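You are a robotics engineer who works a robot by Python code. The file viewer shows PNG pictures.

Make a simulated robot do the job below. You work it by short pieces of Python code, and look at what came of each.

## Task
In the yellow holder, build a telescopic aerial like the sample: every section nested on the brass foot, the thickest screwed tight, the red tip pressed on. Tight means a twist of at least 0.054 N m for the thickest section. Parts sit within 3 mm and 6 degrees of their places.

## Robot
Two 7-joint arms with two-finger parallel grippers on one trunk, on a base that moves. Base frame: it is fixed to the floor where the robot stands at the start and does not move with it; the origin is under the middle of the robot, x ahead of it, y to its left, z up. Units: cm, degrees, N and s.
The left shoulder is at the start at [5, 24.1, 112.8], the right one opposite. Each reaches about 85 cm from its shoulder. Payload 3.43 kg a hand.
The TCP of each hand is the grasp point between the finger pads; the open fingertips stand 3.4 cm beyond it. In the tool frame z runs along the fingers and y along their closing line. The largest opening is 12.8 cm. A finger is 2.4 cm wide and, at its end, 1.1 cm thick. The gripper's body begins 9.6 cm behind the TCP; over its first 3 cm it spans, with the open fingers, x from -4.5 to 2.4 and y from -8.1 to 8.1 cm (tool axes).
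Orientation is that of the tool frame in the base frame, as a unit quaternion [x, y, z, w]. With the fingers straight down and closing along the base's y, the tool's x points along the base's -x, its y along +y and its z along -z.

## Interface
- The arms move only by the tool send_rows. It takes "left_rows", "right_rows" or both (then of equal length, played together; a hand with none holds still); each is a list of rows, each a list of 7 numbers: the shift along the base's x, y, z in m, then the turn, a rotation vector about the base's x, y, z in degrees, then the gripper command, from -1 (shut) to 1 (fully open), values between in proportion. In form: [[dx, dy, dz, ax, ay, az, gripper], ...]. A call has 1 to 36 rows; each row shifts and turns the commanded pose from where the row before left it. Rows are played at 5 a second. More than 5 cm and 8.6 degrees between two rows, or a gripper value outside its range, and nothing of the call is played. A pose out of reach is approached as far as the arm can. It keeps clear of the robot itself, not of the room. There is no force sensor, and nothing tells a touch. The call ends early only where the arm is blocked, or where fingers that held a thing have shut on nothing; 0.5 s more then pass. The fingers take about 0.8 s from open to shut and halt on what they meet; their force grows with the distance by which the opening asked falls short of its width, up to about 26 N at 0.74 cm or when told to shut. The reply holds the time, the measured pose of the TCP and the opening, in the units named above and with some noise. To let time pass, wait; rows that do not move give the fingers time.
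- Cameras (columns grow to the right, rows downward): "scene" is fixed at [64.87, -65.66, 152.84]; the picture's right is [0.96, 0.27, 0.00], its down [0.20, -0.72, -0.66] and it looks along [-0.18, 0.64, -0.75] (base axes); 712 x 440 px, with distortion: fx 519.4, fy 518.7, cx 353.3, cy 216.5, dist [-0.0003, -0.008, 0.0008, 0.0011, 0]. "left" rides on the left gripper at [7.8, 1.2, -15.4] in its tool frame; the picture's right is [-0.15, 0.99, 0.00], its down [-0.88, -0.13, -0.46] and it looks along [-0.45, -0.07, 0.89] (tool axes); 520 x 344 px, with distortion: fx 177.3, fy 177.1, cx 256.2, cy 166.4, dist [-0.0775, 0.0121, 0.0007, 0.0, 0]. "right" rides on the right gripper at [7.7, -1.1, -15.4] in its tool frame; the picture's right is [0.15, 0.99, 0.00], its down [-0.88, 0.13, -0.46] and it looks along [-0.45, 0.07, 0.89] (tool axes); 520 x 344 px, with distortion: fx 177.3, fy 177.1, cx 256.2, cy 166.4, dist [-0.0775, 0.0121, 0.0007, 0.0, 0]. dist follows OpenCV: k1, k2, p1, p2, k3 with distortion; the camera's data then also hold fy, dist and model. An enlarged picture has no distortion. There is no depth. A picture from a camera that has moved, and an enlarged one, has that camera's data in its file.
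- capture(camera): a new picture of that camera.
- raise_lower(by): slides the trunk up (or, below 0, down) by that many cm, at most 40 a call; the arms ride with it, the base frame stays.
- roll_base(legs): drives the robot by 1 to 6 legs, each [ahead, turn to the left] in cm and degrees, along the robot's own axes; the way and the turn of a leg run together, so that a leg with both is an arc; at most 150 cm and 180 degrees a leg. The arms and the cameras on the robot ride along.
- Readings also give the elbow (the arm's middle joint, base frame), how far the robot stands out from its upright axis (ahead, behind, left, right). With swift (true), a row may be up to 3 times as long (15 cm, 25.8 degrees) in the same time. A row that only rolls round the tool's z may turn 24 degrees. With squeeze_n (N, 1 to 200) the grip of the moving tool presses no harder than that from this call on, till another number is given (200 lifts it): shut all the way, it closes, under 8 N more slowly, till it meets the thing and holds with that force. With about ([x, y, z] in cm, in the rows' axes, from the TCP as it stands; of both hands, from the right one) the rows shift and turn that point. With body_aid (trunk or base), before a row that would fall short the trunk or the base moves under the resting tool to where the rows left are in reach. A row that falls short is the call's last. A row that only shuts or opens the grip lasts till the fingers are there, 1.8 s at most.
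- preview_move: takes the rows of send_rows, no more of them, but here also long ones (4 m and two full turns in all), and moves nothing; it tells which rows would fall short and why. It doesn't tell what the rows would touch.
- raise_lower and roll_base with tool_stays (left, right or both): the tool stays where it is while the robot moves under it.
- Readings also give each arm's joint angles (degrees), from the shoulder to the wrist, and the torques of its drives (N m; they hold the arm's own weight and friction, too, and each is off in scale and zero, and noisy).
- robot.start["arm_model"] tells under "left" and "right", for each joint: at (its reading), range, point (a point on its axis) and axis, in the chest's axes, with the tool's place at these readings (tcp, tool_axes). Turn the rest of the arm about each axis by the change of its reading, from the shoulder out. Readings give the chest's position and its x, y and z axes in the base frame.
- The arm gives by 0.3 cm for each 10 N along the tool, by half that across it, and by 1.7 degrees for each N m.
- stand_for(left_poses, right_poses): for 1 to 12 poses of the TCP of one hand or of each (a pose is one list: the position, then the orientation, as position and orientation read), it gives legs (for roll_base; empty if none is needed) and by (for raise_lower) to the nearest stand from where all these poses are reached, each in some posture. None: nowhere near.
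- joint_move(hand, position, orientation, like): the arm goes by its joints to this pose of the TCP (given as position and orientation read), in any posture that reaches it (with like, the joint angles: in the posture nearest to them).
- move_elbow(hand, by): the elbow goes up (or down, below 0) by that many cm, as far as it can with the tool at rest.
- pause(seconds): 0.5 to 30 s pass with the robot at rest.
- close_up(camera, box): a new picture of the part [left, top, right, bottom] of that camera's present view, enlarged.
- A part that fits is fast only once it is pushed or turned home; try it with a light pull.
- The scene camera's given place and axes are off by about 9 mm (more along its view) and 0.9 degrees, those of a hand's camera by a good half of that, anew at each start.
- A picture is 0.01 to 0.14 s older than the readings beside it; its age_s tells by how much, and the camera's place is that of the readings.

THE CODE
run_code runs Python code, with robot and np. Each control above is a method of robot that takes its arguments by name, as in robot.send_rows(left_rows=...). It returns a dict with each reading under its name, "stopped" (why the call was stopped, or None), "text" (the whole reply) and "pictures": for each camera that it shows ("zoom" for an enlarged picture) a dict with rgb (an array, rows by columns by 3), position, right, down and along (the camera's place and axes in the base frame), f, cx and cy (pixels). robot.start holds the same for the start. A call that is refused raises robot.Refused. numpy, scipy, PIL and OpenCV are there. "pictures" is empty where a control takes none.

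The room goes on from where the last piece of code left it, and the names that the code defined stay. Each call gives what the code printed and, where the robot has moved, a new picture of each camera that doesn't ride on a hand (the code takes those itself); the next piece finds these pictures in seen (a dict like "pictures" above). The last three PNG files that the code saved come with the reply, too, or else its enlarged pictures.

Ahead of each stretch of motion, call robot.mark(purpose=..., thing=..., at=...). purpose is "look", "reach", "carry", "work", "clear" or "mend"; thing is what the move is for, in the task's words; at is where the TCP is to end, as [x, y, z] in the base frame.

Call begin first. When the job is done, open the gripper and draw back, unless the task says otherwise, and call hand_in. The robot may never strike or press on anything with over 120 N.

Request:
begin()

```text
The code runs in /workdir/runs/start0.
time: 0.0
left_position: [43.81, 4.35, 104.33]
left_orientation: [0.0, 1.0, -0.001, 0.0]
left_finger_gap: 12.79
left_joint angles: [104.8, 18.0, -81.6, 89.5, -75.7, 102.8, -105.8]
left_joint torques: [11.49, 1.77, 6.81, -1.85, -0.03, 0.1, 0.11]
left_elbow: [33.86, 31.95, 120.7]
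right_position: [31.29, -20.35, 108.63]
right_orientation: [-0.001, 1.0, 0.001, 0.001]
right_finger_gap: 12.8
right_joint angles: [-16.6, 137.4, 46.3, 122.4, -41.5, 81.3, -124.8]
right_joint torques: [6.96, 3.58, 3.34, -4.17, 0.01, 0.01, -0.08]
right_elbow: [12.93, -44.11, 135.08]
trunk travel left (down, up): [-29.9, 10.2]
robot x, y, heading: [0.05, 0.34, 0.2]
stands out: [48.3, 28.0, 37.9, 51.2]
chest position: [0.07, -0.02, 112.81]
chest axes: [[1.0, 0.0, 0.0], [0.0, 1.0, 0.0], [0.0, 0.0, 1.0]]
at 0 s; pictures: scene
```

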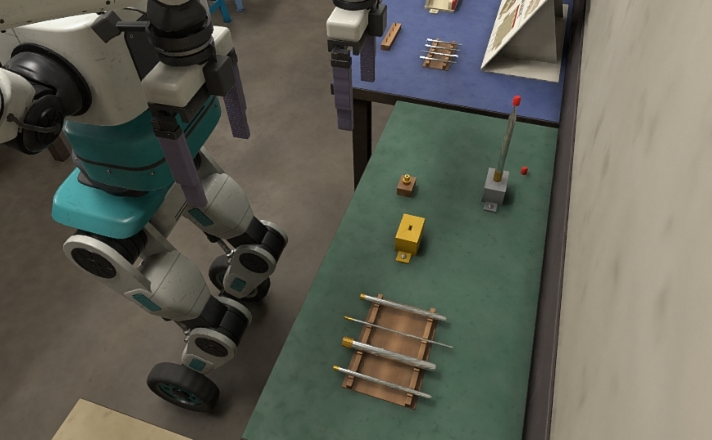

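```python
from PIL import Image
import cv2, json
print(robot.start.keys())
print(robot.start['arm_model'])
def save(p,name):
    Image.fromarray(p['rgb']).save(name)
r=robot.close_up(camera='scene',box=[320,280,470,420]); z1=r['pictures']['zoom']; save(z1,'a.png'); print({k:v for k,v in z1.items() if k!='rgb'}, z1['rgb'].shape)
r=robot.close_up(camera='scene',box=[370,160,460,270]); z2=r['pictures']['zoom']; save(z2,'b.png')
r=robot.close_up(camera='scene',box=[450,85,560,220]); z3=r['pictures']['zoom']; save(z3,'c.png')
print(r['text'])
```

```text
dict_keys(['stopped', 'text', 'time', 'left_position', 'left_orientation', 'left_finger_gap', 'left_joint angles', 'left_joint torques', 'left_elbow', 'right_position', 'right_orientation', 'right_finger_gap', 'right_joint angles', 'right_joint torques', 'right_elbow', 'trunk travel left (down, up)', 'robot x, y, heading', 'stands out', 'chest position', 'chest axes', 'pictures', 'arm_model'])
{'left': {'at': [104.76, 17.97, -81.59, 89.5, -75.73, 102.78, -105.79], 'range': [[-66.0, 170.0], [-23.0, 147.0], [-147.0, 147.0], [2.0, 144.0], [-164.0, 164.0], [-115.0, 115.0], [-172.0, 172.0]], 'point': [[5.0, 17.68, 0.0], [5.0, 24.12, 0.0], [13.55, 26.98, 2.25], [34.03, 31.8, 7.95], [38.42, 23.42, 10.56], [43.84, 4.28, 15.07], [43.84, 4.28, 9.57]], 'axis': [[0.0, -1.0, 0.0], [-0.2547, 0.0, 0.967], [-0.9198, -0.3086, -0.2423], [0.2956, -0.1391, -0.9451], [-0.2659, 0.9383, -0.2213], [0.9621, 0.2727, 0.0], [-0.0001, 0.0001, 1.0]], 'slides': [False, False, False, False, False, False, False], 'tcp': [43.84, 4.28, -8.53], 'tool_axes': [[-1.0, -0.0006, -0.0001], [-0.0006, 1.0, -0.0001], [0.0001, -0.0001, -1.0]]}, 'right': {'at': [-16.63, 137.45, 46.28, 122.42, -41.45, 81.27, -124.75], 'range': [[-66.0, 170.0], [-23.0, 147.0], [-147.0, 147.0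], [2.0, 144.0], [-164.0, 164.0], [-115.0, 115.0], [-172.0, 172.0]], 'point': [[5.0, -17.67, 0.0], [5.0, -24.11, 0.0], [6.96, -30.4, 6.56], [13.14, -44.01, 22.42], [19.77, -36.79, 22.47], [31.28, -20.22, 19.41], [31.28, -20.22, 13.91]], 'axis': [[0.0, -1.0, 0.0], [-0.9582, 0.0, 0.2861], [0.2108, -0.6763, 0.7059], [-0.5588, 0.5091, 0.6546], [0.5641, 0.812, -0.15], [-0.8213, 0.5705, 0.0001], [0.0009, 0.0016, -1.0]], 'slides': [False, False, False, False, False, False, False], 'tcp': [31.3, -20.19, -4.19], 'tool_axes': [[-1.0, 0.0006, -0.0009], [0.0006, 1.0, 0.0016], [0.0009, 0.0016, -1.0]]}}
{'position': array([ 64.87, -65.66, 152.84]), 'right': array([0.9637, 0.2671, 0.    ]), 'down': array([ 0.2   , -0.7214, -0.663 ]), 'along': array([-0.1771,  0.6389, -0.7486]), 'f': 1639.9, 'cx': 224.5, 'cy': -200.5, 'age_s': 0.028} (443, 712, 3)
3.27 times; it has an f, cx and cy of its own
at 0 s; pictures: a.png, b.png, c.png
```

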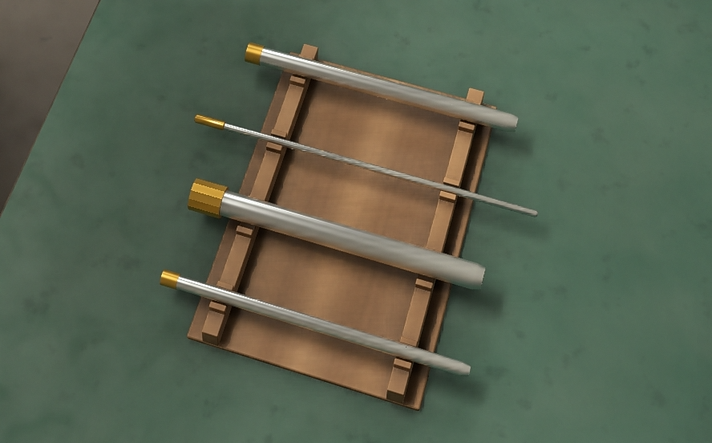

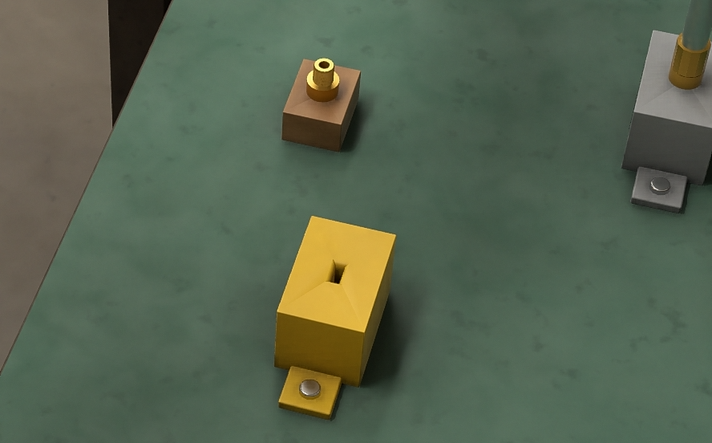

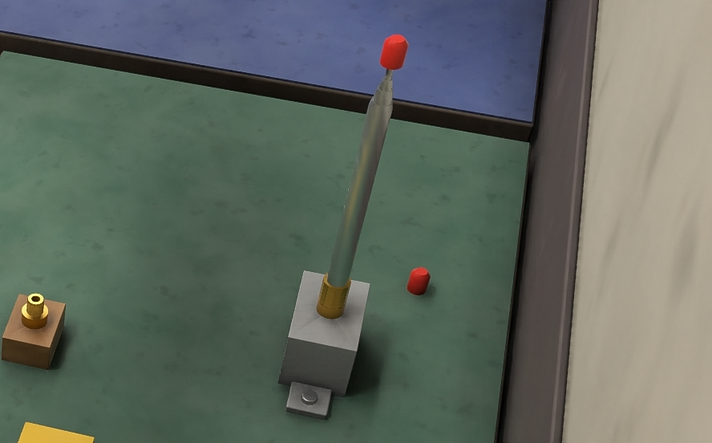

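```python
def zoom(cam,box,name=None):
    r=robot.close_up(camera=cam,box=box); z=r['pictures']['zoom']
    if name: save(z,name)
    return z
zf=zoom('scene',[392,168,422,200],'a.png')
zh=zoom('scene',[390,210,430,266],'b.png')
zs=zoom('scene',[500,90,535,130],'c.png')
print(zf['f'],zh['f'],zs['f'])
```

```text
7176.4 4096.2 5738.2
at 0 s; pictures: a.png, b.png, c.png
```

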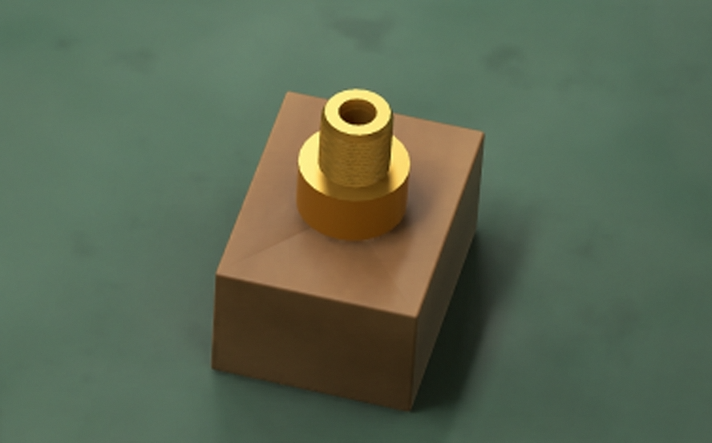

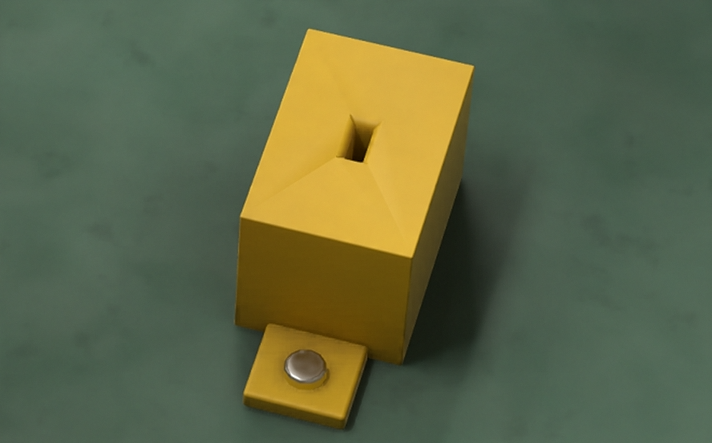

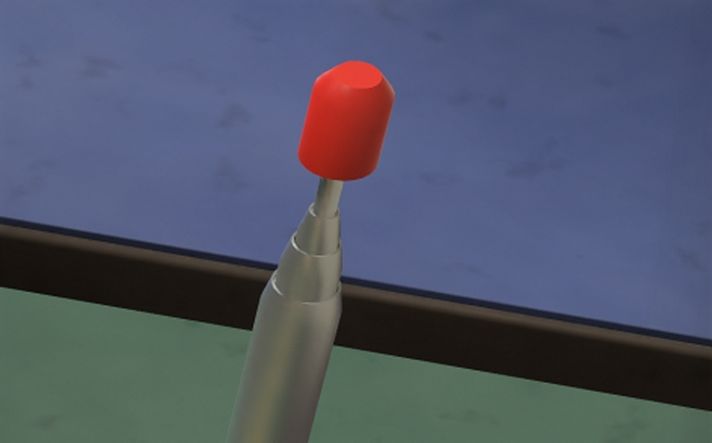

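```python
def cap(cam,name=None):
    r=robot.capture(camera=cam); z=r['pictures'][cam]
    if name: save(z,name)
    return z
pl=cap('left','a.png'); pr=cap('right','b.png')
print({k:v for k,v in pl.items() if k!='rgb'});print({k:v for k,v in pr.items() if k!='rgb'})
zs2=zoom('scene',[478,155,535,215],'c.png')
```

```text
{'position': array([ 36.15,   5.38, 119.8 ]), 'right': array([0.1451, 0.9894, 0.002 ]), 'down': array([ 0.8814, -0.1301,  0.4542]), 'along': array([ 0.4497, -0.0641, -0.8909]), 'f': 177.3, 'cx': 256.2, 'cy': 166.4, 'fy': 177.1, 'dist': array([-0.0775,  0.0121,  0.0007,  0.    ,  0.    ]), 'model': 'radial', 'age_s': 0.023}
{'position': array([ 23.63, -21.34, 123.93]), 'right': array([-0.1458,  0.9893,  0.0018]), 'down': array([0.8802, 0.1289, 0.4568]), 'along': array([ 0.4516,  0.0683, -0.8896]), 'f': 177.3, 'cx': 256.2, 'cy': 166.4, 'fy': 177.1, 'dist': array([-0.0775,  0.0121,  0.0007,  0.    ,  0.    ]), 'model': 'radial', 'age_s': 0.035}
at 0 s; pictures: a.png, b.png, c.png
```

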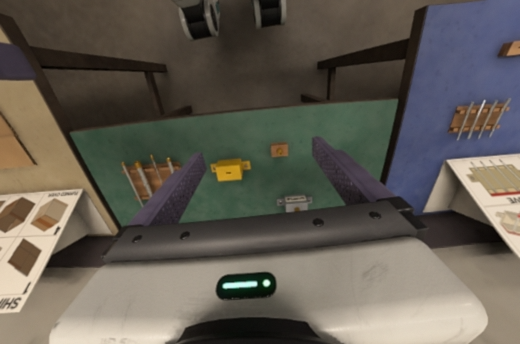

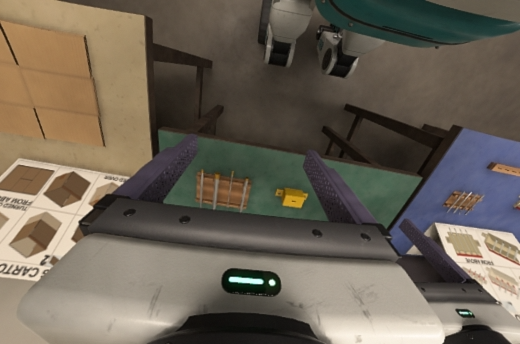

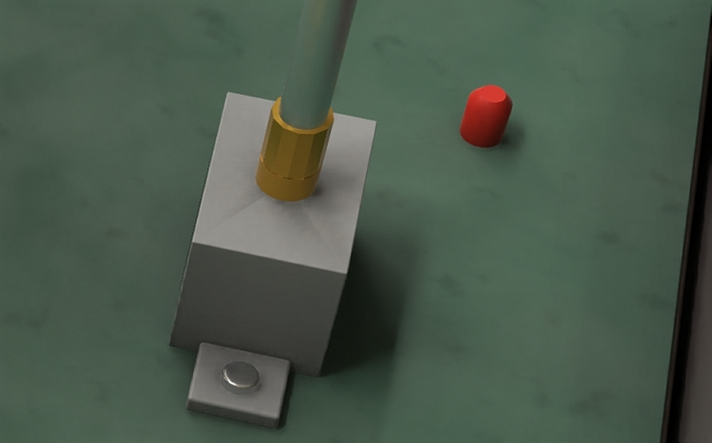

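```python
zl1=zoom('left',[205,135,295,190],'a.png')
zr1=zoom('right',[185,160,260,220],'b.png')
zl2=zoom('left',[265,180,325,220],'c.png')
print(zl1['f'],zl1['rgb'].shape)
```

```text
1016.6 (347, 520, 3)
at 0 s; pictures: a.png, b.png, c.png
```

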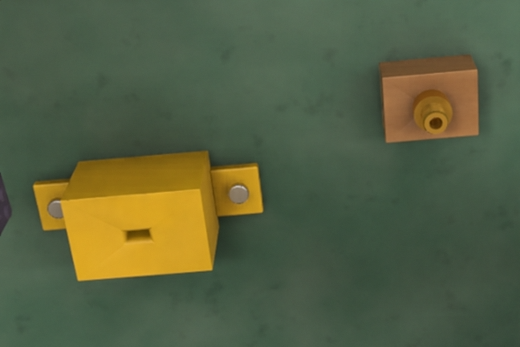

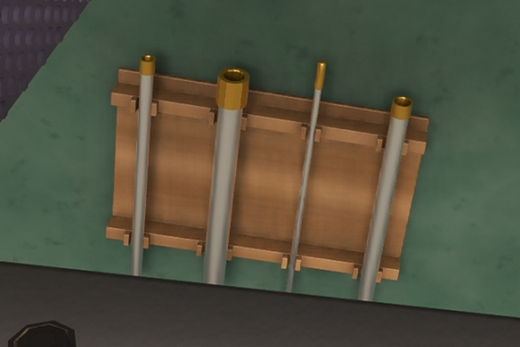

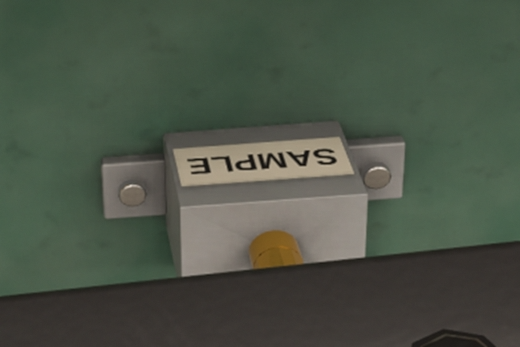

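```python
from scipy.spatial.transform import Rotation as Rot
from scipy.optimize import least_squares
np.set_printoptions(precision=3,suppress=True,linewidth=160)
def norm_xy(p,u,v):
    if 'dist' in p and p['dist'] is not None:
        K=np.array([[p['f'],0,p['cx']],[0,p.get('fy',p['f']),p['cy']],[0,0,1]])
        xy=cv2.undistortPointsIter(np.array([[[u,v]]],float),K,np.array(p['dist'],float),None,None,(cv2.TERM_CRITERIA_COUNT|cv2.TERM_CRITERIA_EPS,100,1e-9))[0,0]
        return xy
    return np.array([(u-p['cx'])/p['f'],(v-p['cy'])/p.get('fy',p['f'])])
def ray(p,u,v):
    x,y=norm_xy(p,u,v)
    d=np.array(p['along'])+x*np.array(p['right'])+y*np.array(p['down'])
    return np.array(p['position'],float),d/np.linalg.norm(d)
def tri(rays):
    A=np.zeros((3,3));b=np.zeros(3)
    for o,d in rays:
        M=np.eye(3)-np.outer(d,d);A+=M;b+=M@o
    X=np.linalg.solve(A,b)
    return X,[float(np.linalg.norm(np.cross(X-o,d))) for o,d in rays]
def onz(r,z):
    o,d=r; return o+d*(z-o[2])/d[2]
print('foot hole',tri([ray(zf,357,111),ray(zl1,436,123)]))
for a,b in [((308,29),(202,189)),((474,66),(213,270)),((412,257),(77,280)),((240,217),(62,199))]:
    print('holder',tri([ray(zh,*a),ray(zl1,*b)]))
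for a,b in [((288,92),(478,69)),((484,131),(479,135)),((417,317),(386,142)),((216,275),(383,77))]:
    print('block',tri([ray(zf,*a),ray(zl1,*b)]))
print('bolt',tri([ray(zh,305,365),ray(zl1,57,209)]))
for a,b in [((162,278),(148,58)),((191,195),(234,76)),((196,119),(322,63)),((247,52),(402,101))]:
    print('end',tri([ray(z1,*a),ray(zr1,*b)]))
```

```text
foot hole (array([54.519,  9.325, 79.85 ]), [0.8272922650569644, 0.8272922650569552])
holder (array([55.99 , -1.121, 80.264]), [0.8436586410784533, 0.8436586410784558])
holder (array([60.041, -1.377, 80.385]), [0.8272782792449321, 0.8272782792449501])
holder (array([59.639, -7.546, 80.547]), [0.9024803307593601, 0.9024803307593352])
holder (array([55.597, -7.243, 80.366]), [0.9145000358652676, 0.9145000358652637])
block (array([53.142, 11.551, 77.823]), [0.8513987094193226, 0.8513987094193223])
block (array([56.203, 11.366, 77.951]), [0.8096429664239632, 0.8096429664239664])
block (array([55.943,  7.184, 78.064]), [0.8658886165688262, 0.8658886165688339])
block (array([52.893,  7.383, 77.955]), [0.8852841607028348, 0.8852841607028363])
bolt (array([57.589, -8.624, 77.242]), [0.9517501052088357, 0.9517501052088277])
end (array([ 51.741, -32.915,  77.232]), [1.0220258324227747, 1.0220258324227778])
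end (array([ 51.979, -28.359,  77.478]), [0.9508880653216065, 0.9508880653216202])
end (array([ 50.9  , -23.801,  76.843]), [0.9900484443733005, 0.9900484443733035])
end (array([ 52.502, -19.26 ,  77.057]), [0.9875811039539569, 0.9875811039539649])
at 0 s; pictures: none, as the robot has not moved
```

```python
zfl=zoom('scene',[315,40,395,140],'a.png')
zfr=zoom('scene',[160,100,270,220],'b.png')
zll=zoom('left',[140,120,380,240],'c.png')
```

```text
at 0 s; pictures: a.png, b.png, c.png
```

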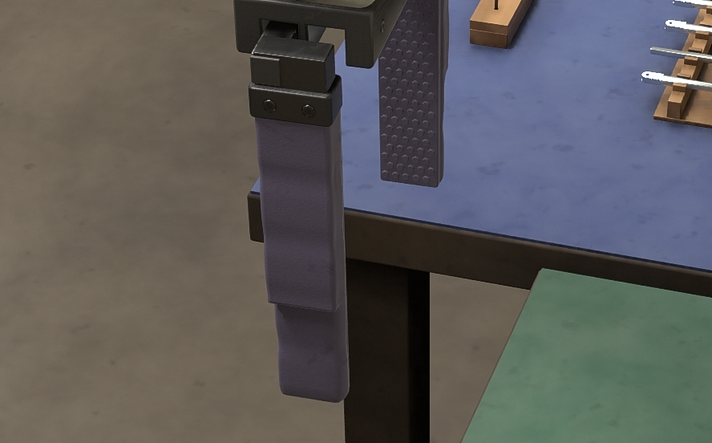

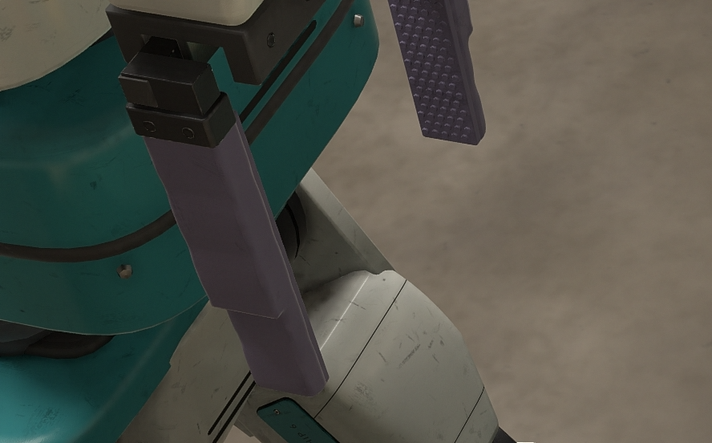

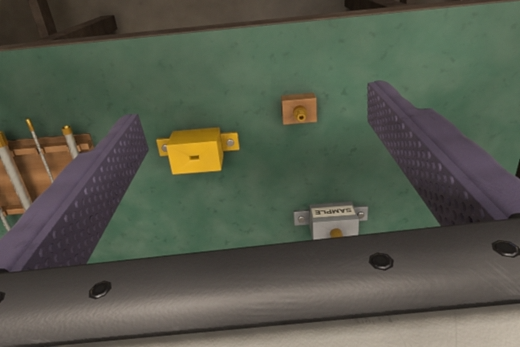

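```python
import time
t=time.time()
for i in range(5):
    r=robot.capture(camera='left'); p=r['pictures']['left']; print(p['position'],p['along'],p['right'])
print(r.keys(), r['text'],time.time()-t)
def sheet(ims,name,cols=2):
    ims=[i['rgb'] if isinstance(i,dict) else i for i in ims]
    h=max(i.shape[0] for i in ims); w=max(i.shape[1] for i in ims)
    rows=(len(ims)+cols-1)//cols
    S=np.zeros((rows*h,cols*w,3),np.uint8)
    for k,i in enumerate(ims):
        S[(k//cols)*h:(k//cols)*h+i.shape[0],(k%cols)*w:(k%cols)*w+i.shape[1]]=i
    Image.fromarray(S).save(name); return (w,h)
fl1=zoom('left',[180,145,225,175]); fl2=zoom('left',[295,130,340,160])
fr1=zoom('right',[172,130,217,160]); fr2=zoom('right',[288,145,333,175])
print(sheet([fl1,fl2,fr1,fr2],'a.png'))
sl=zoom('scene',[350,62,386,88]); sr=zoom('scene',[222,120,258,146]); sl2=zoom('scene',[328,110,364,136]); sr2=zoom('scene',[178,188,214,214])
print(sheet([sl,sr,sl2,sr2],'b.png'))
```

```text
[ 36.15   5.38 119.8 ] [ 0.45  -0.064 -0.891] [0.145 0.989 0.002]
[ 36.15   5.38 119.8 ] [ 0.45  -0.064 -0.891] [0.145 0.989 0.002]
[ 36.15   5.38 119.8 ] [ 0.45  -0.064 -0.891] [0.145 0.989 0.002]
[ 36.15   5.38 119.8 ] [ 0.45  -0.064 -0.891] [0.145 0.989 0.002]
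[ 36.15   5.38 119.8 ] [ 0.45  -0.064 -0.891] [0.145 0.989 0.002]
dict_keys(['stopped', 'text', 'taken', 'pictures']) taken 1.6619997024536133
(520, 347)
(712, 443)
at 0 s; pictures: a.png, b.png
```

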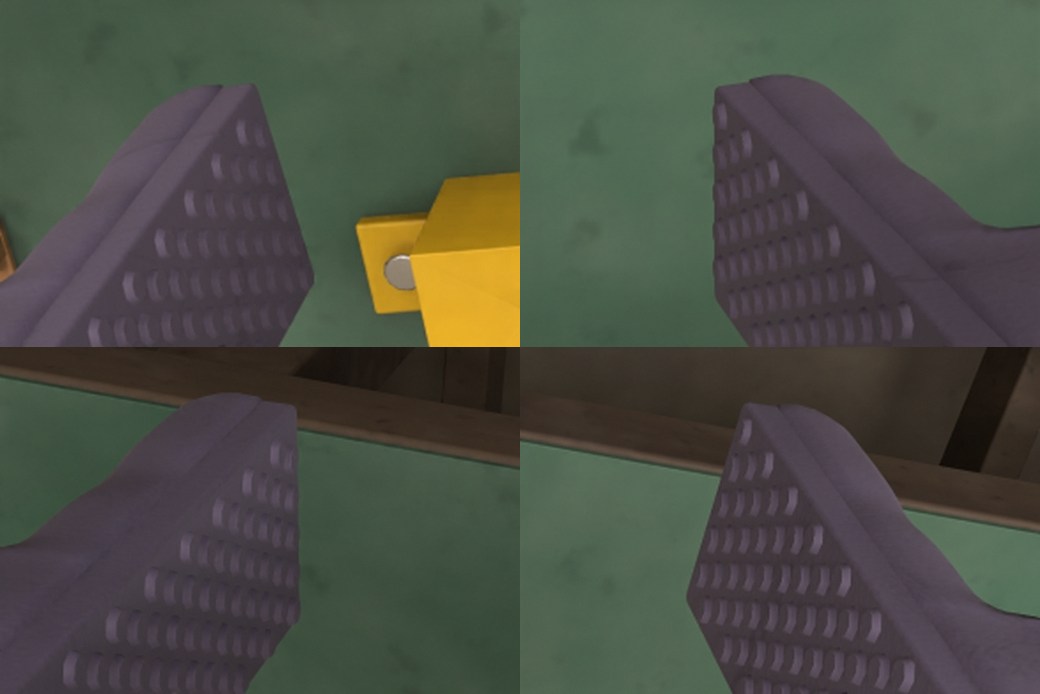

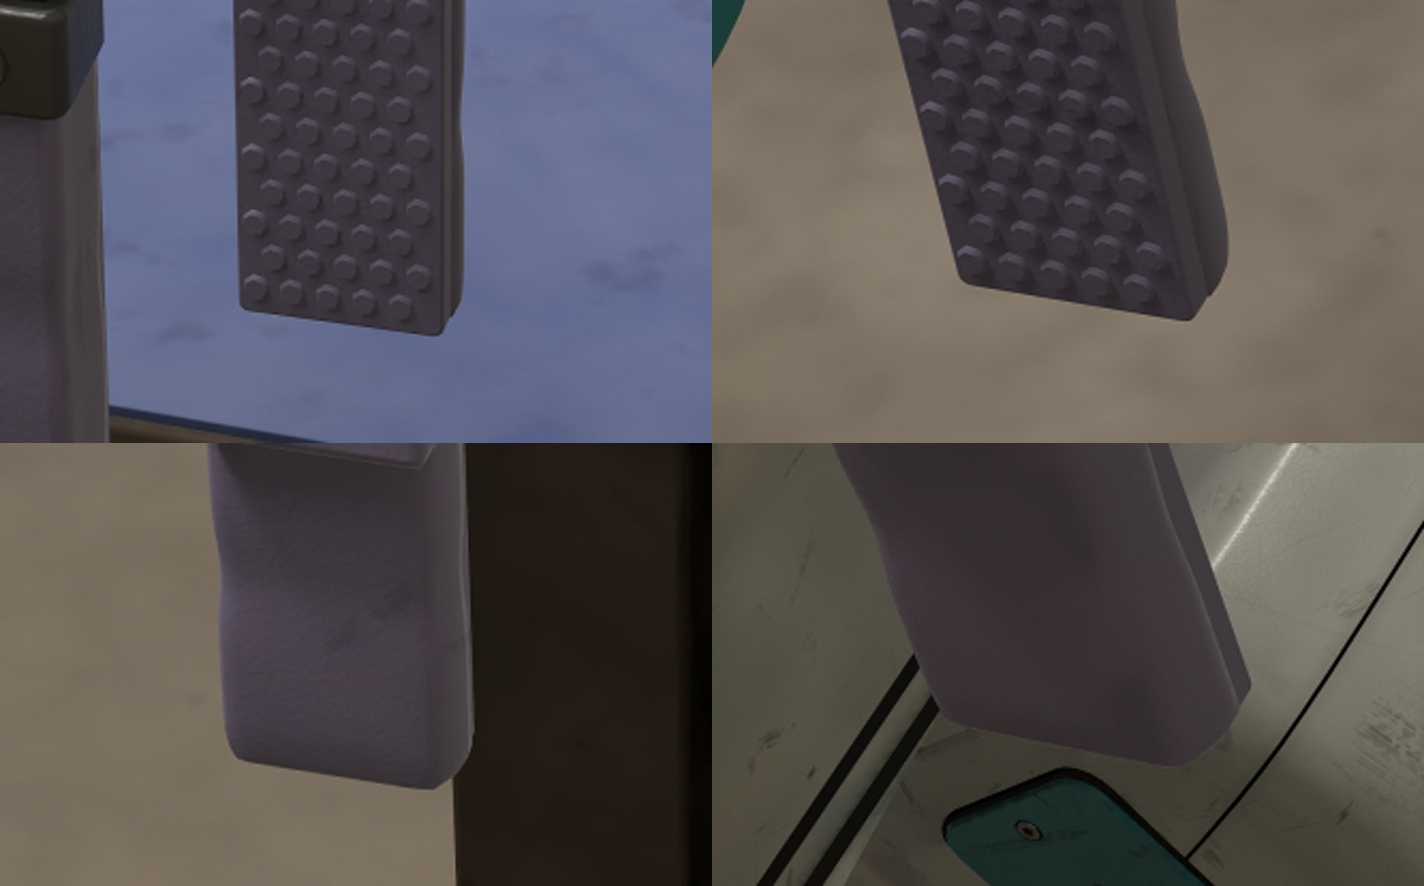

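```python
print(robot.start['left_orientation'],robot.start['left_position'])
def proj_nom(p,X):
    d=np.array(X,float)-np.array(p['position'])
    c=np.array([d@p['right'],d@p['down'],d@p['along']])
    x,y=c[0]/c[2],c[1]/c[2]
    if 'dist' in p:
        k1,k2,p1,p2,k3=p['dist']; r2=x*x+y*y; s=1+k1*r2+k2*r2*r2+k3*r2**3
        x,y=x*s+2*p1*x*y+p2*(r2+2*x*x), y*s+p1*(r2+2*y*y)+2*p2*x*y
    return np.array([p['cx']+p['f']*x,p['cy']+p.get('fy',p['f'])*y])
def zc(cam,u,v,w):
    h=w*(0.62 if cam=='scene' else 0.66)
    W,H=(712,440) if cam=='scene' else (520,344)
    u=min(max(u,w/2),W-w/2); v=min(max(v,h/2),H-h/2)
    return zoom(cam,[float(u-w/2),float(v-h/2),float(u+w/2),float(v+h/2)])
L0=[zc('left',230,170,46),zc('left',280,150,36),zc('left',148,180,64),zc('left',394,102,40)]
R0=[zc('right',292,197,44),zc('right',207,188,56),zc('right',238,193,56),zc('right',418,180,40)]
sheet(L0,'a.png');sheet(R0,'b.png')
S0=[zc('scene',398,103,50),zc('scene',365,308,60),zc('scene',352,367,90),zc('scene',420,385,80)]
sheet(S0,'c.png')
```

```text
[0.0, 1.0, -0.001, 0.0] [43.81, 4.35, 104.33]
at 0 s; pictures: a.png, b.png, c.png
```

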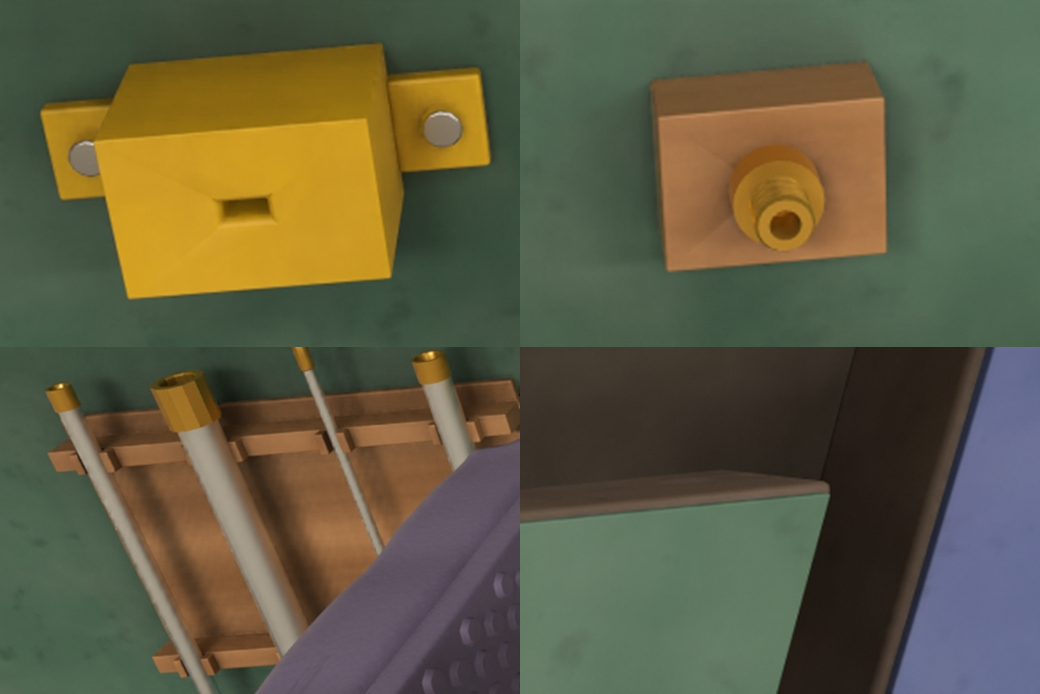

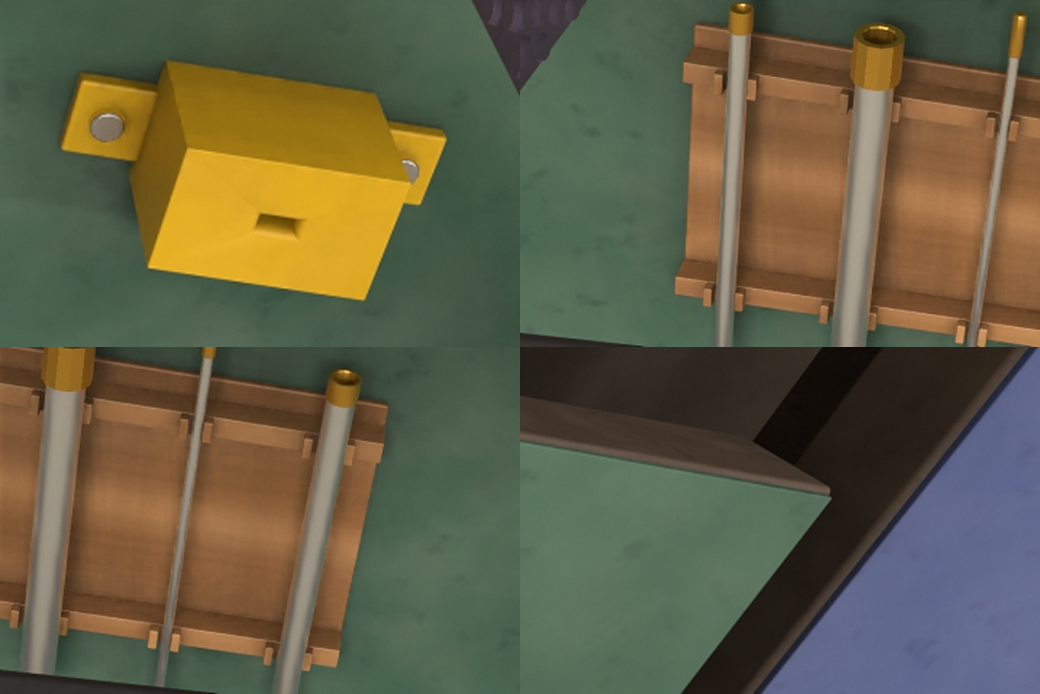

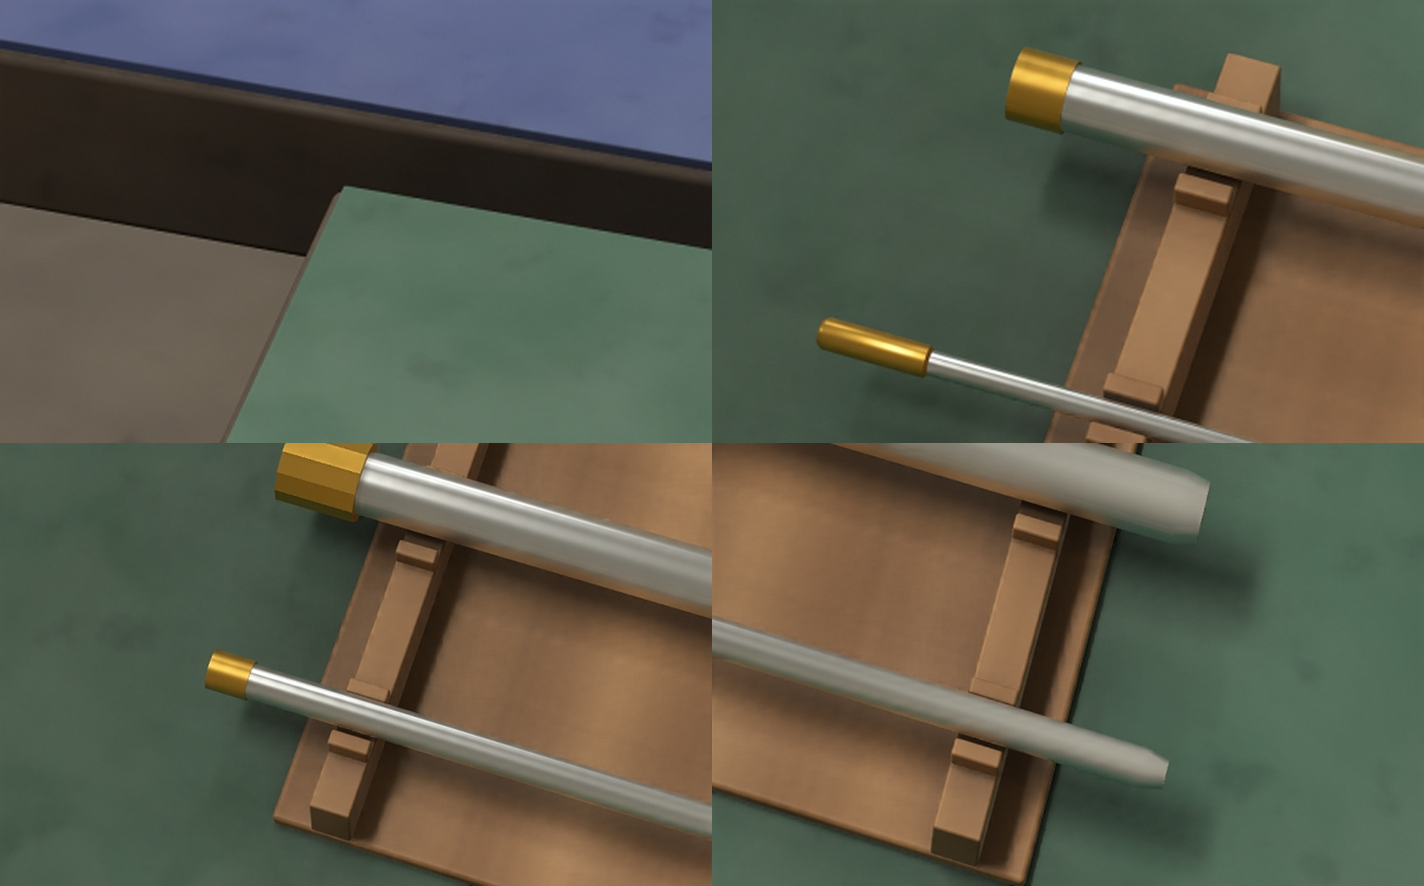

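```python
def Rcam(p):
    M=np.array([p['right'],p['down'],p['along']],float).T
    U,_,Vt=np.linalg.svd(M); return U@Vt
def mount(sgn):
    a=np.array([-0.4508,-sgn*0.0663,0.8902]);a/=np.linalg.norm(a)
    r=np.cross(a,[0,0,1.]); r/=np.linalg.norm(r)
    if r[1]<0:r=-r
    return np.array([r,np.cross(a,r),a]).T
for h,p in (('left',pl),('right',pr)):
    Rt=Rot.from_quat(robot.start[h+'_orientation']).as_matrix()
    print(Rt.T@Rcam(p), Rt.T@(p['position']-np.array(robot.start[h+'_position'])))
print(mount(1),mount(-1))
```

```text
[[-0.145 -0.881 -0.45 ]
 [ 0.989 -0.131 -0.062]
 [-0.004 -0.454  0.891]] [  7.66    0.999 -15.472]
[[ 0.144 -0.881 -0.45 ]
 [ 0.99   0.128  0.066]
 [-0.    -0.455  0.891]] [  7.631  -0.944 -15.317]
[[-0.146 -0.881 -0.451]
 [ 0.989 -0.13  -0.066]
 [ 0.    -0.456  0.89 ]] [[ 0.146 -0.881 -0.451]
 [ 0.989  0.13   0.066]
 [-0.    -0.456  0.89 ]]
at 0 s; pictures: none, as the robot has not moved
```

```python
from scipy.sparse import lil_matrix
MR={'left':mount(1),'right':mount(-1)}; MT={'left':np.array([7.77,1.14,-15.4]),'right':np.array([7.77,-1.14,-15.4])}
SR0=Rcam(z1); ST0=np.array(z1['position'])
def vkey(cam,p): return (cam,)+tuple(np.round(p['position'],2))
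READ={}   # view key -> list of (pos,R)
def add_read(cam,p,r):
    READ.setdefault(vkey(cam,p),[]).append((np.array(r[cam+'_position']),Rot.from_quat(r[cam+'_orientation']).as_matrix()))
add_read('left',pl,robot.start); add_read('right',pr,robot.start)
for h,p in (('left',pl),('right',pr)):
    m=robot.start['arm_model'][h]
    READ[vkey(h,p)].append((np.array(m['tcp'])+[0,0,112.8],Rot.from_matrix(np.array(m['tool_axes']).T).as_matrix()))
OBS=[]  # cam,pic,name,xy ; name may be ('F',viewkey,sx,sy,gap)
VP={}
def ob(cam,p,d,off=(0,0)):
    if cam!='scene': VP[vkey(cam,p)]=p
    for n,(u,v) in d.items(): OBS.append((cam,vkey(cam,p) if cam!='scene' else None,n,norm_xy(p,u-off[0],v-off[1]),p['f']))
kl,kr=vkey('left',pl),vkey('right',pr)
F=lambda k,sx,sy,g=12.8:('F',k,sx,sy,g)
ob('left',fl1,{F(kl,1,-1):(255,85),F(kl,-1,-1):(314,278)}); ob('left',fl2,{F(kl,1,1):(196,88),F(kl,-1,1):(196,296)})
ob('right',fr1,{F(kr,1,-1):(297,58),F(kr,-1,-1):(299,270)}); ob('right',fr2,{F(kr,1,1):(225,56),F(kr,-1,1):(166,251)})
ob('scene',sl,{F(kl,1,1):(240,309),F(kl,-1,1):(443,337)}); ob('scene',sr,{F(kr,1,1):(249,282),F(kr,-1,1):(479,322)})
ob('left',L0[0],dict(HA=(365,119),HB=(390,277),HC=(128,298),HD=(97,141),HAb=(382,44),HDb=(131,65)))
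ob('right',R0[0],dict(HA=(409,182),HB=(365,299),HC=(148,267),HD=(187,148),HAb=(377,94),HDb=(168,61),boltm=(107,127)))
ob('scene',zh,dict(HA=(308,29),HB=(474,66),HC=(412,257),HD=(240,217),HDb=(235,324),boltm=(305,365)))
ob('left',L0[1],dict(BA=(364,97),BB=(366,252),BC=(147,270),BD=(138,116),foot0=(265,224)))
ob('scene',zf,dict(BA=(288,92),BB=(484,131),BC=(417,317),BD=(216,275),foot0=(357,111)))
ob('left',L0[3],dict(TC=(309,147)));ob('right',R0[3],dict(TC=(311,151)));ob('scene',S0[0],dict(TC=(344,186)))
ob('scene',S0[2],dict(N1=(311,362),N2=(350,370)));ob('right',R0[1],dict(N1=(164,62),N2=(163,80),F1=(156,278),F2=(155,294)));ob('left',L0[2],dict(N1=(50,107),N2=(57,124),F1=(153,310),F2=(160,325)))
ob('scene',S0[1],dict(N3=(516,53),N4=(568,66)));ob('right',R0[2],dict(N3=(384,96),N4=(381,115)))
ob('scene',S0[3],dict(F1=(221,382),F2=(268,393)))
LEVEL=[['HA','HB','HC','HD'],['BA','BB','BC','BD'],['N1','N2','N3','N4','F1','F2'],['HAb','HDb','TC']]
CAL={}
def rv(x): return cv2.Rodrigues(np.array(x,float))[0]
def lg(R): return cv2.Rodrigues(R)[0].ravel()
def view_priors(k):
    p=VP[k]; R=Rcam(p)@MR[k[0]].T; t=np.array(p['position'])-R@MT[k[0]]
    return [(t,R)]+READ.get(k,[])
def BA(verbose=True,sig=1.5):
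    keys=list(VP); names=sorted({o[2] for o in OBS if isinstance(o[2],str)})
    names=[n for n in names if len({(o[0],o[1]) for o in OBS if o[2]==n})>1]
    obs=[o for o in OBS if not isinstance(o[2],str) or o[2] in names]
    pri={k:view_priors(k) for k in keys}
    X0=[]
    for n in names:
        rs=[]
        for c,k,nn,xy,f in obs:
            if nn==n:
                R,t=(SR0,ST0) if c=='scene' else (Rcam(VP[k]),np.array(VP[k]['position']))
                d=R@[xy[0],xy[1],1]; rs.append((t,d/np.linalg.norm(d)))
        X0.append(CAL.get('P',{}).get(n,tri(rs)[0]))
    x0=np.r_[np.zeros(18),1.17,0.03,3.4,np.zeros(6*len(keys)),np.ravel(X0)]
    def unpack(x):
        C={'scene':(SR0@rv(x[0:3]),ST0+x[3:6]),'left':(MR['left']@rv(x[6:9]),MT['left']+x[9:12]),'right':(MR['right']@rv(x[12:15]),MT['right']+x[15:18])}
        V={k:(rv(x[21+6*i:24+6*i])@pri[k][0][1],pri[k][0][0]+x[24+6*i:27+6*i]) for i,k in enumerate(keys)}
        P=dict(zip(names,x[21+6*len(keys):].reshape(-1,3)))
        return C,V,P,x[18:21]
    def res(x):
        C,V,P,fg=unpack(x); out=[]
        CP={k:(V[k][0]@C[k[0]][0],V[k][1]+V[k][0]@C[k[0]][1]) for k in keys}; CP[None]=C['scene']
        for c,k,n,xy,f in obs:
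            X=P[n] if isinstance(n,str) else V[n[1]][1]+V[n[1]][0]@[n[2]*fg[0],n[3]*(n[4]/2+fg[1]),fg[2]]
            R,t=CP[k]; q=R.T@(X-t); out.append((q[:2]/q[2]-xy)*f/(sig if isinstance(n,str) else 2*sig))
        d=np.pi/180
        out+= [x[0:3]/(0.6*d),x[3:6]/0.7,x[6:9]/(0.35*d),x[9:12]/0.35,x[12:15]/(0.35*d),x[15:18]/0.35,(fg-[1.17,0.03,3.4])/[0.05,0.05,0.04]]
        for k in keys:
            p=VP[k]
            out+=[(V[k][1]+V[k][0]@MT[k[0]]-p['position'])/0.08, lg(V[k][0]@pri[k][0][1].T)/(0.13*d)]
            for t,R in pri[k][1:]: out+=[(V[k][1]-t)/0.07,lg(V[k][0]@R.T)/(0.13*d)]
        for L in LEVEL:
            z=np.array([P[n][2] for n in L if n in P]); out.append((z-z.mean())/(0.04 if 'TC' in L else 0.01))
        return np.concatenate(out)
    s=least_squares(res,x0,loss='soft_l1',f_scale=2.0,x_scale='jac')
    C,V,P,fg=unpack(s.x); CAL.update(C=C,V=V,P=P,fg=fg)
    cov=np.linalg.inv(s.jac.T@s.jac); sd=np.sqrt(np.diag(cov))
    r=s.fun[:2*len(obs)].reshape(-1,2)
    print('cost',s.cost,'n',len(s.fun)-len(s.x),'rms',np.sqrt((r**2).mean()))
    for o,e in zip(obs,r):
        if np.abs(e).max()>2.5: print(' outlier',o[0],o[1],o[2],e)
    if verbose:
        for i,c in enumerate(['scene','left','right']): print(c,np.degrees(s.x[6*i:6*i+3]),s.x[6*i+3:6*i+6],'sd',np.degrees(sd[6*i:6*i+3]),sd[6*i+3:6*i+6])
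        print('fg',fg)
        for i,n in enumerate(names): print(n,P[n],sd[21+6*len(keys)+3*i:][:3])
BA()
```

```text
cost 26.7601469342908 n 104 rms 0.4355052839289006
scene [ 0.226 -1.413  0.764] [-0.441  0.263  0.554] sd [0.13  0.14  0.132] [0.218 0.168 0.249]
left [ 0.38  -0.085 -0.27 ] [ 0.23  -0.053 -0.525] sd [0.181 0.133 0.098] [0.07  0.055 0.101]
right [-0.538  0.014  0.235] [ 0.324  0.403 -0.525] sd [0.169 0.129 0.095] [0.065 0.054 0.101]
fg [1.163 0.052 3.413]
BA [51.055 10.665 79.935] [0.085 0.082 0.106]
BB [54.012 10.533 79.937] [0.089 0.084 0.107]
BC [53.826  6.563 79.935] [0.088 0.076 0.106]
BD [50.859  6.697 79.934] [0.084 0.074 0.106]
F1 [ 61.487 -35.168  79.253] [0.131 0.103 0.13 ]
F2 [ 62.244 -35.17   79.255] [0.133 0.103 0.13 ]
HA [53.981 -1.516 81.902] [0.085 0.066 0.107]
HAb [53.975 -1.46  78.006] [0.102 0.072 0.124]
HB [57.934 -1.669 81.902] [0.093 0.07  0.108]
HC [57.658 -7.619 81.902] [0.094 0.066 0.108]
HD [53.705 -7.412 81.899] [0.086 0.065 0.107]
HDb [53.705 -7.39  77.98 ] [0.096 0.068 0.118]
N1 [ 52.542 -34.747  79.251] [0.112 0.099 0.129]
N2 [ 53.268 -34.746  79.254] [0.114 0.1   0.129]
N3 [ 53.284 -18.025  79.253] [0.097 0.078 0.129]
N4 [ 54.05  -18.044  79.253] [0.098 0.078 0.129]
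TC [44.031 37.767 78.012] [0.104 0.183 0.125]
boltm [55.611 -8.749 78.704] [0.1   0.079 0.132]
foot0 [52.428  8.602 81.779] [0.082 0.077 0.106]
at 0 s; pictures: none, as the robot has not moved
```

```python
def toolpose(cam,p):
    k=vkey(cam,p)
    if k in CAL['V']: return CAL['V'][k]
    R=Rcam(p)@MR[cam].T; t=np.array(p['position'])-R@MT[cam]
    L=[(t,R)]+READ.get(k,[])
    return Rot.from_matrix([l[1] for l in L]).mean().as_matrix(),np.mean([l[0] for l in L],0)
def campose(cam,p):
    if cam=='scene': return CAL['C']['scene']
    R,t=toolpose(cam,p); Rm,tm=CAL['C'][cam]; return R@Rm,t+R@tm
def rayc(cam,p,u,v):
    R,t=campose(cam,p); x,y=norm_xy(p,u,v); d=R@[x,y,1]; return t,d/np.linalg.norm(d)
def projc(cam,p,X):
    R,t=campose(cam,p); q=dict(p); q.update(position=t,right=R[:,0],down=R[:,1],along=R[:,2])
    X=np.array(X,float)
    return proj_nom(q,X) if X.ndim==1 else np.array([proj_nom(q,x) for x in X])
PS=robot.start['pictures']['scene']
def zat(cam,X,wcm,full=None):
    p=PS if cam=='scene' else (full or cap(cam))
    u,v=projc(cam,p,X); R,t=campose(cam,p); dep=(np.array(X)-t)@R[:,2]
    return zc(cam,u,v,wcm/dep*p['f'])
def onvert(r,xy):
    o,d=r; s=((np.array(xy)-o[:2])@d[:2])/(d[:2]@d[:2]); return o+s*d
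print('t2 end',tri([rayc('right',R0[1],222,8),rayc('left',L0[2],59,40),rayc('scene',S0[2],209,225)]))
print('t4 end',tri([rayc('right',R0[1],359,37),rayc('left',L0[2],177,34),rayc('scene',z1,191,195)]))
print('t3 end',tri([rayc('right',R0[2],345,32),rayc('left',L0[2],428,10),rayc('scene',S0[1],301,83)]))
print('rod end',tri([rayc('right',R0[1],501,17),rayc('scene',S0[1],106,331)]))
print('collar top',onvert(rayc('scene',zf,355,160),[52.43,8.6]),'collar bot',onvert(rayc('scene',zf,352,200),[52.43,8.6]))
E=[zc('scene',440,317,40),zc('scene',445,345,40),zc('scene',428,366,40),zc('scene',424,395,40)]
sheet(E,'a.png')
E2=[zc('scene',365,297,30),zc('scene',350,319,30),zc('scene',348,342,30),zc('scene',338,369,30)]
sheet(E2,'b.png')
E3=[zat('right',X,4) for X in ([51,-19.7,79.8],[49.8,-24,79.5],[50.6,-28.6,80],[50.5,-33,79.6])]
sheet(E3,'c.png')
```

```text
t2 end (array([ 49.983, -32.774,  79.592]), [0.02581502196314382, 0.035292160945647716, 0.05445702585340279])
t4 end (array([ 50.213, -28.381,  79.905]), [0.07000654326636349, 0.049938865659052784, 0.11398798199835962])
t3 end (array([ 50.612, -19.612,  79.819]), [0.043446196064008034, 0.03318485151060501, 0.056994222163079644])
rod end (array([ 49.038, -23.984,  79.589]), [0.07425172016059778, 0.07425172016059749])
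collar top [52.454  8.604 80.812] collar bot [52.451  8.603 80.004]
at 0 s; pictures: a.png, b.png, c.png
```

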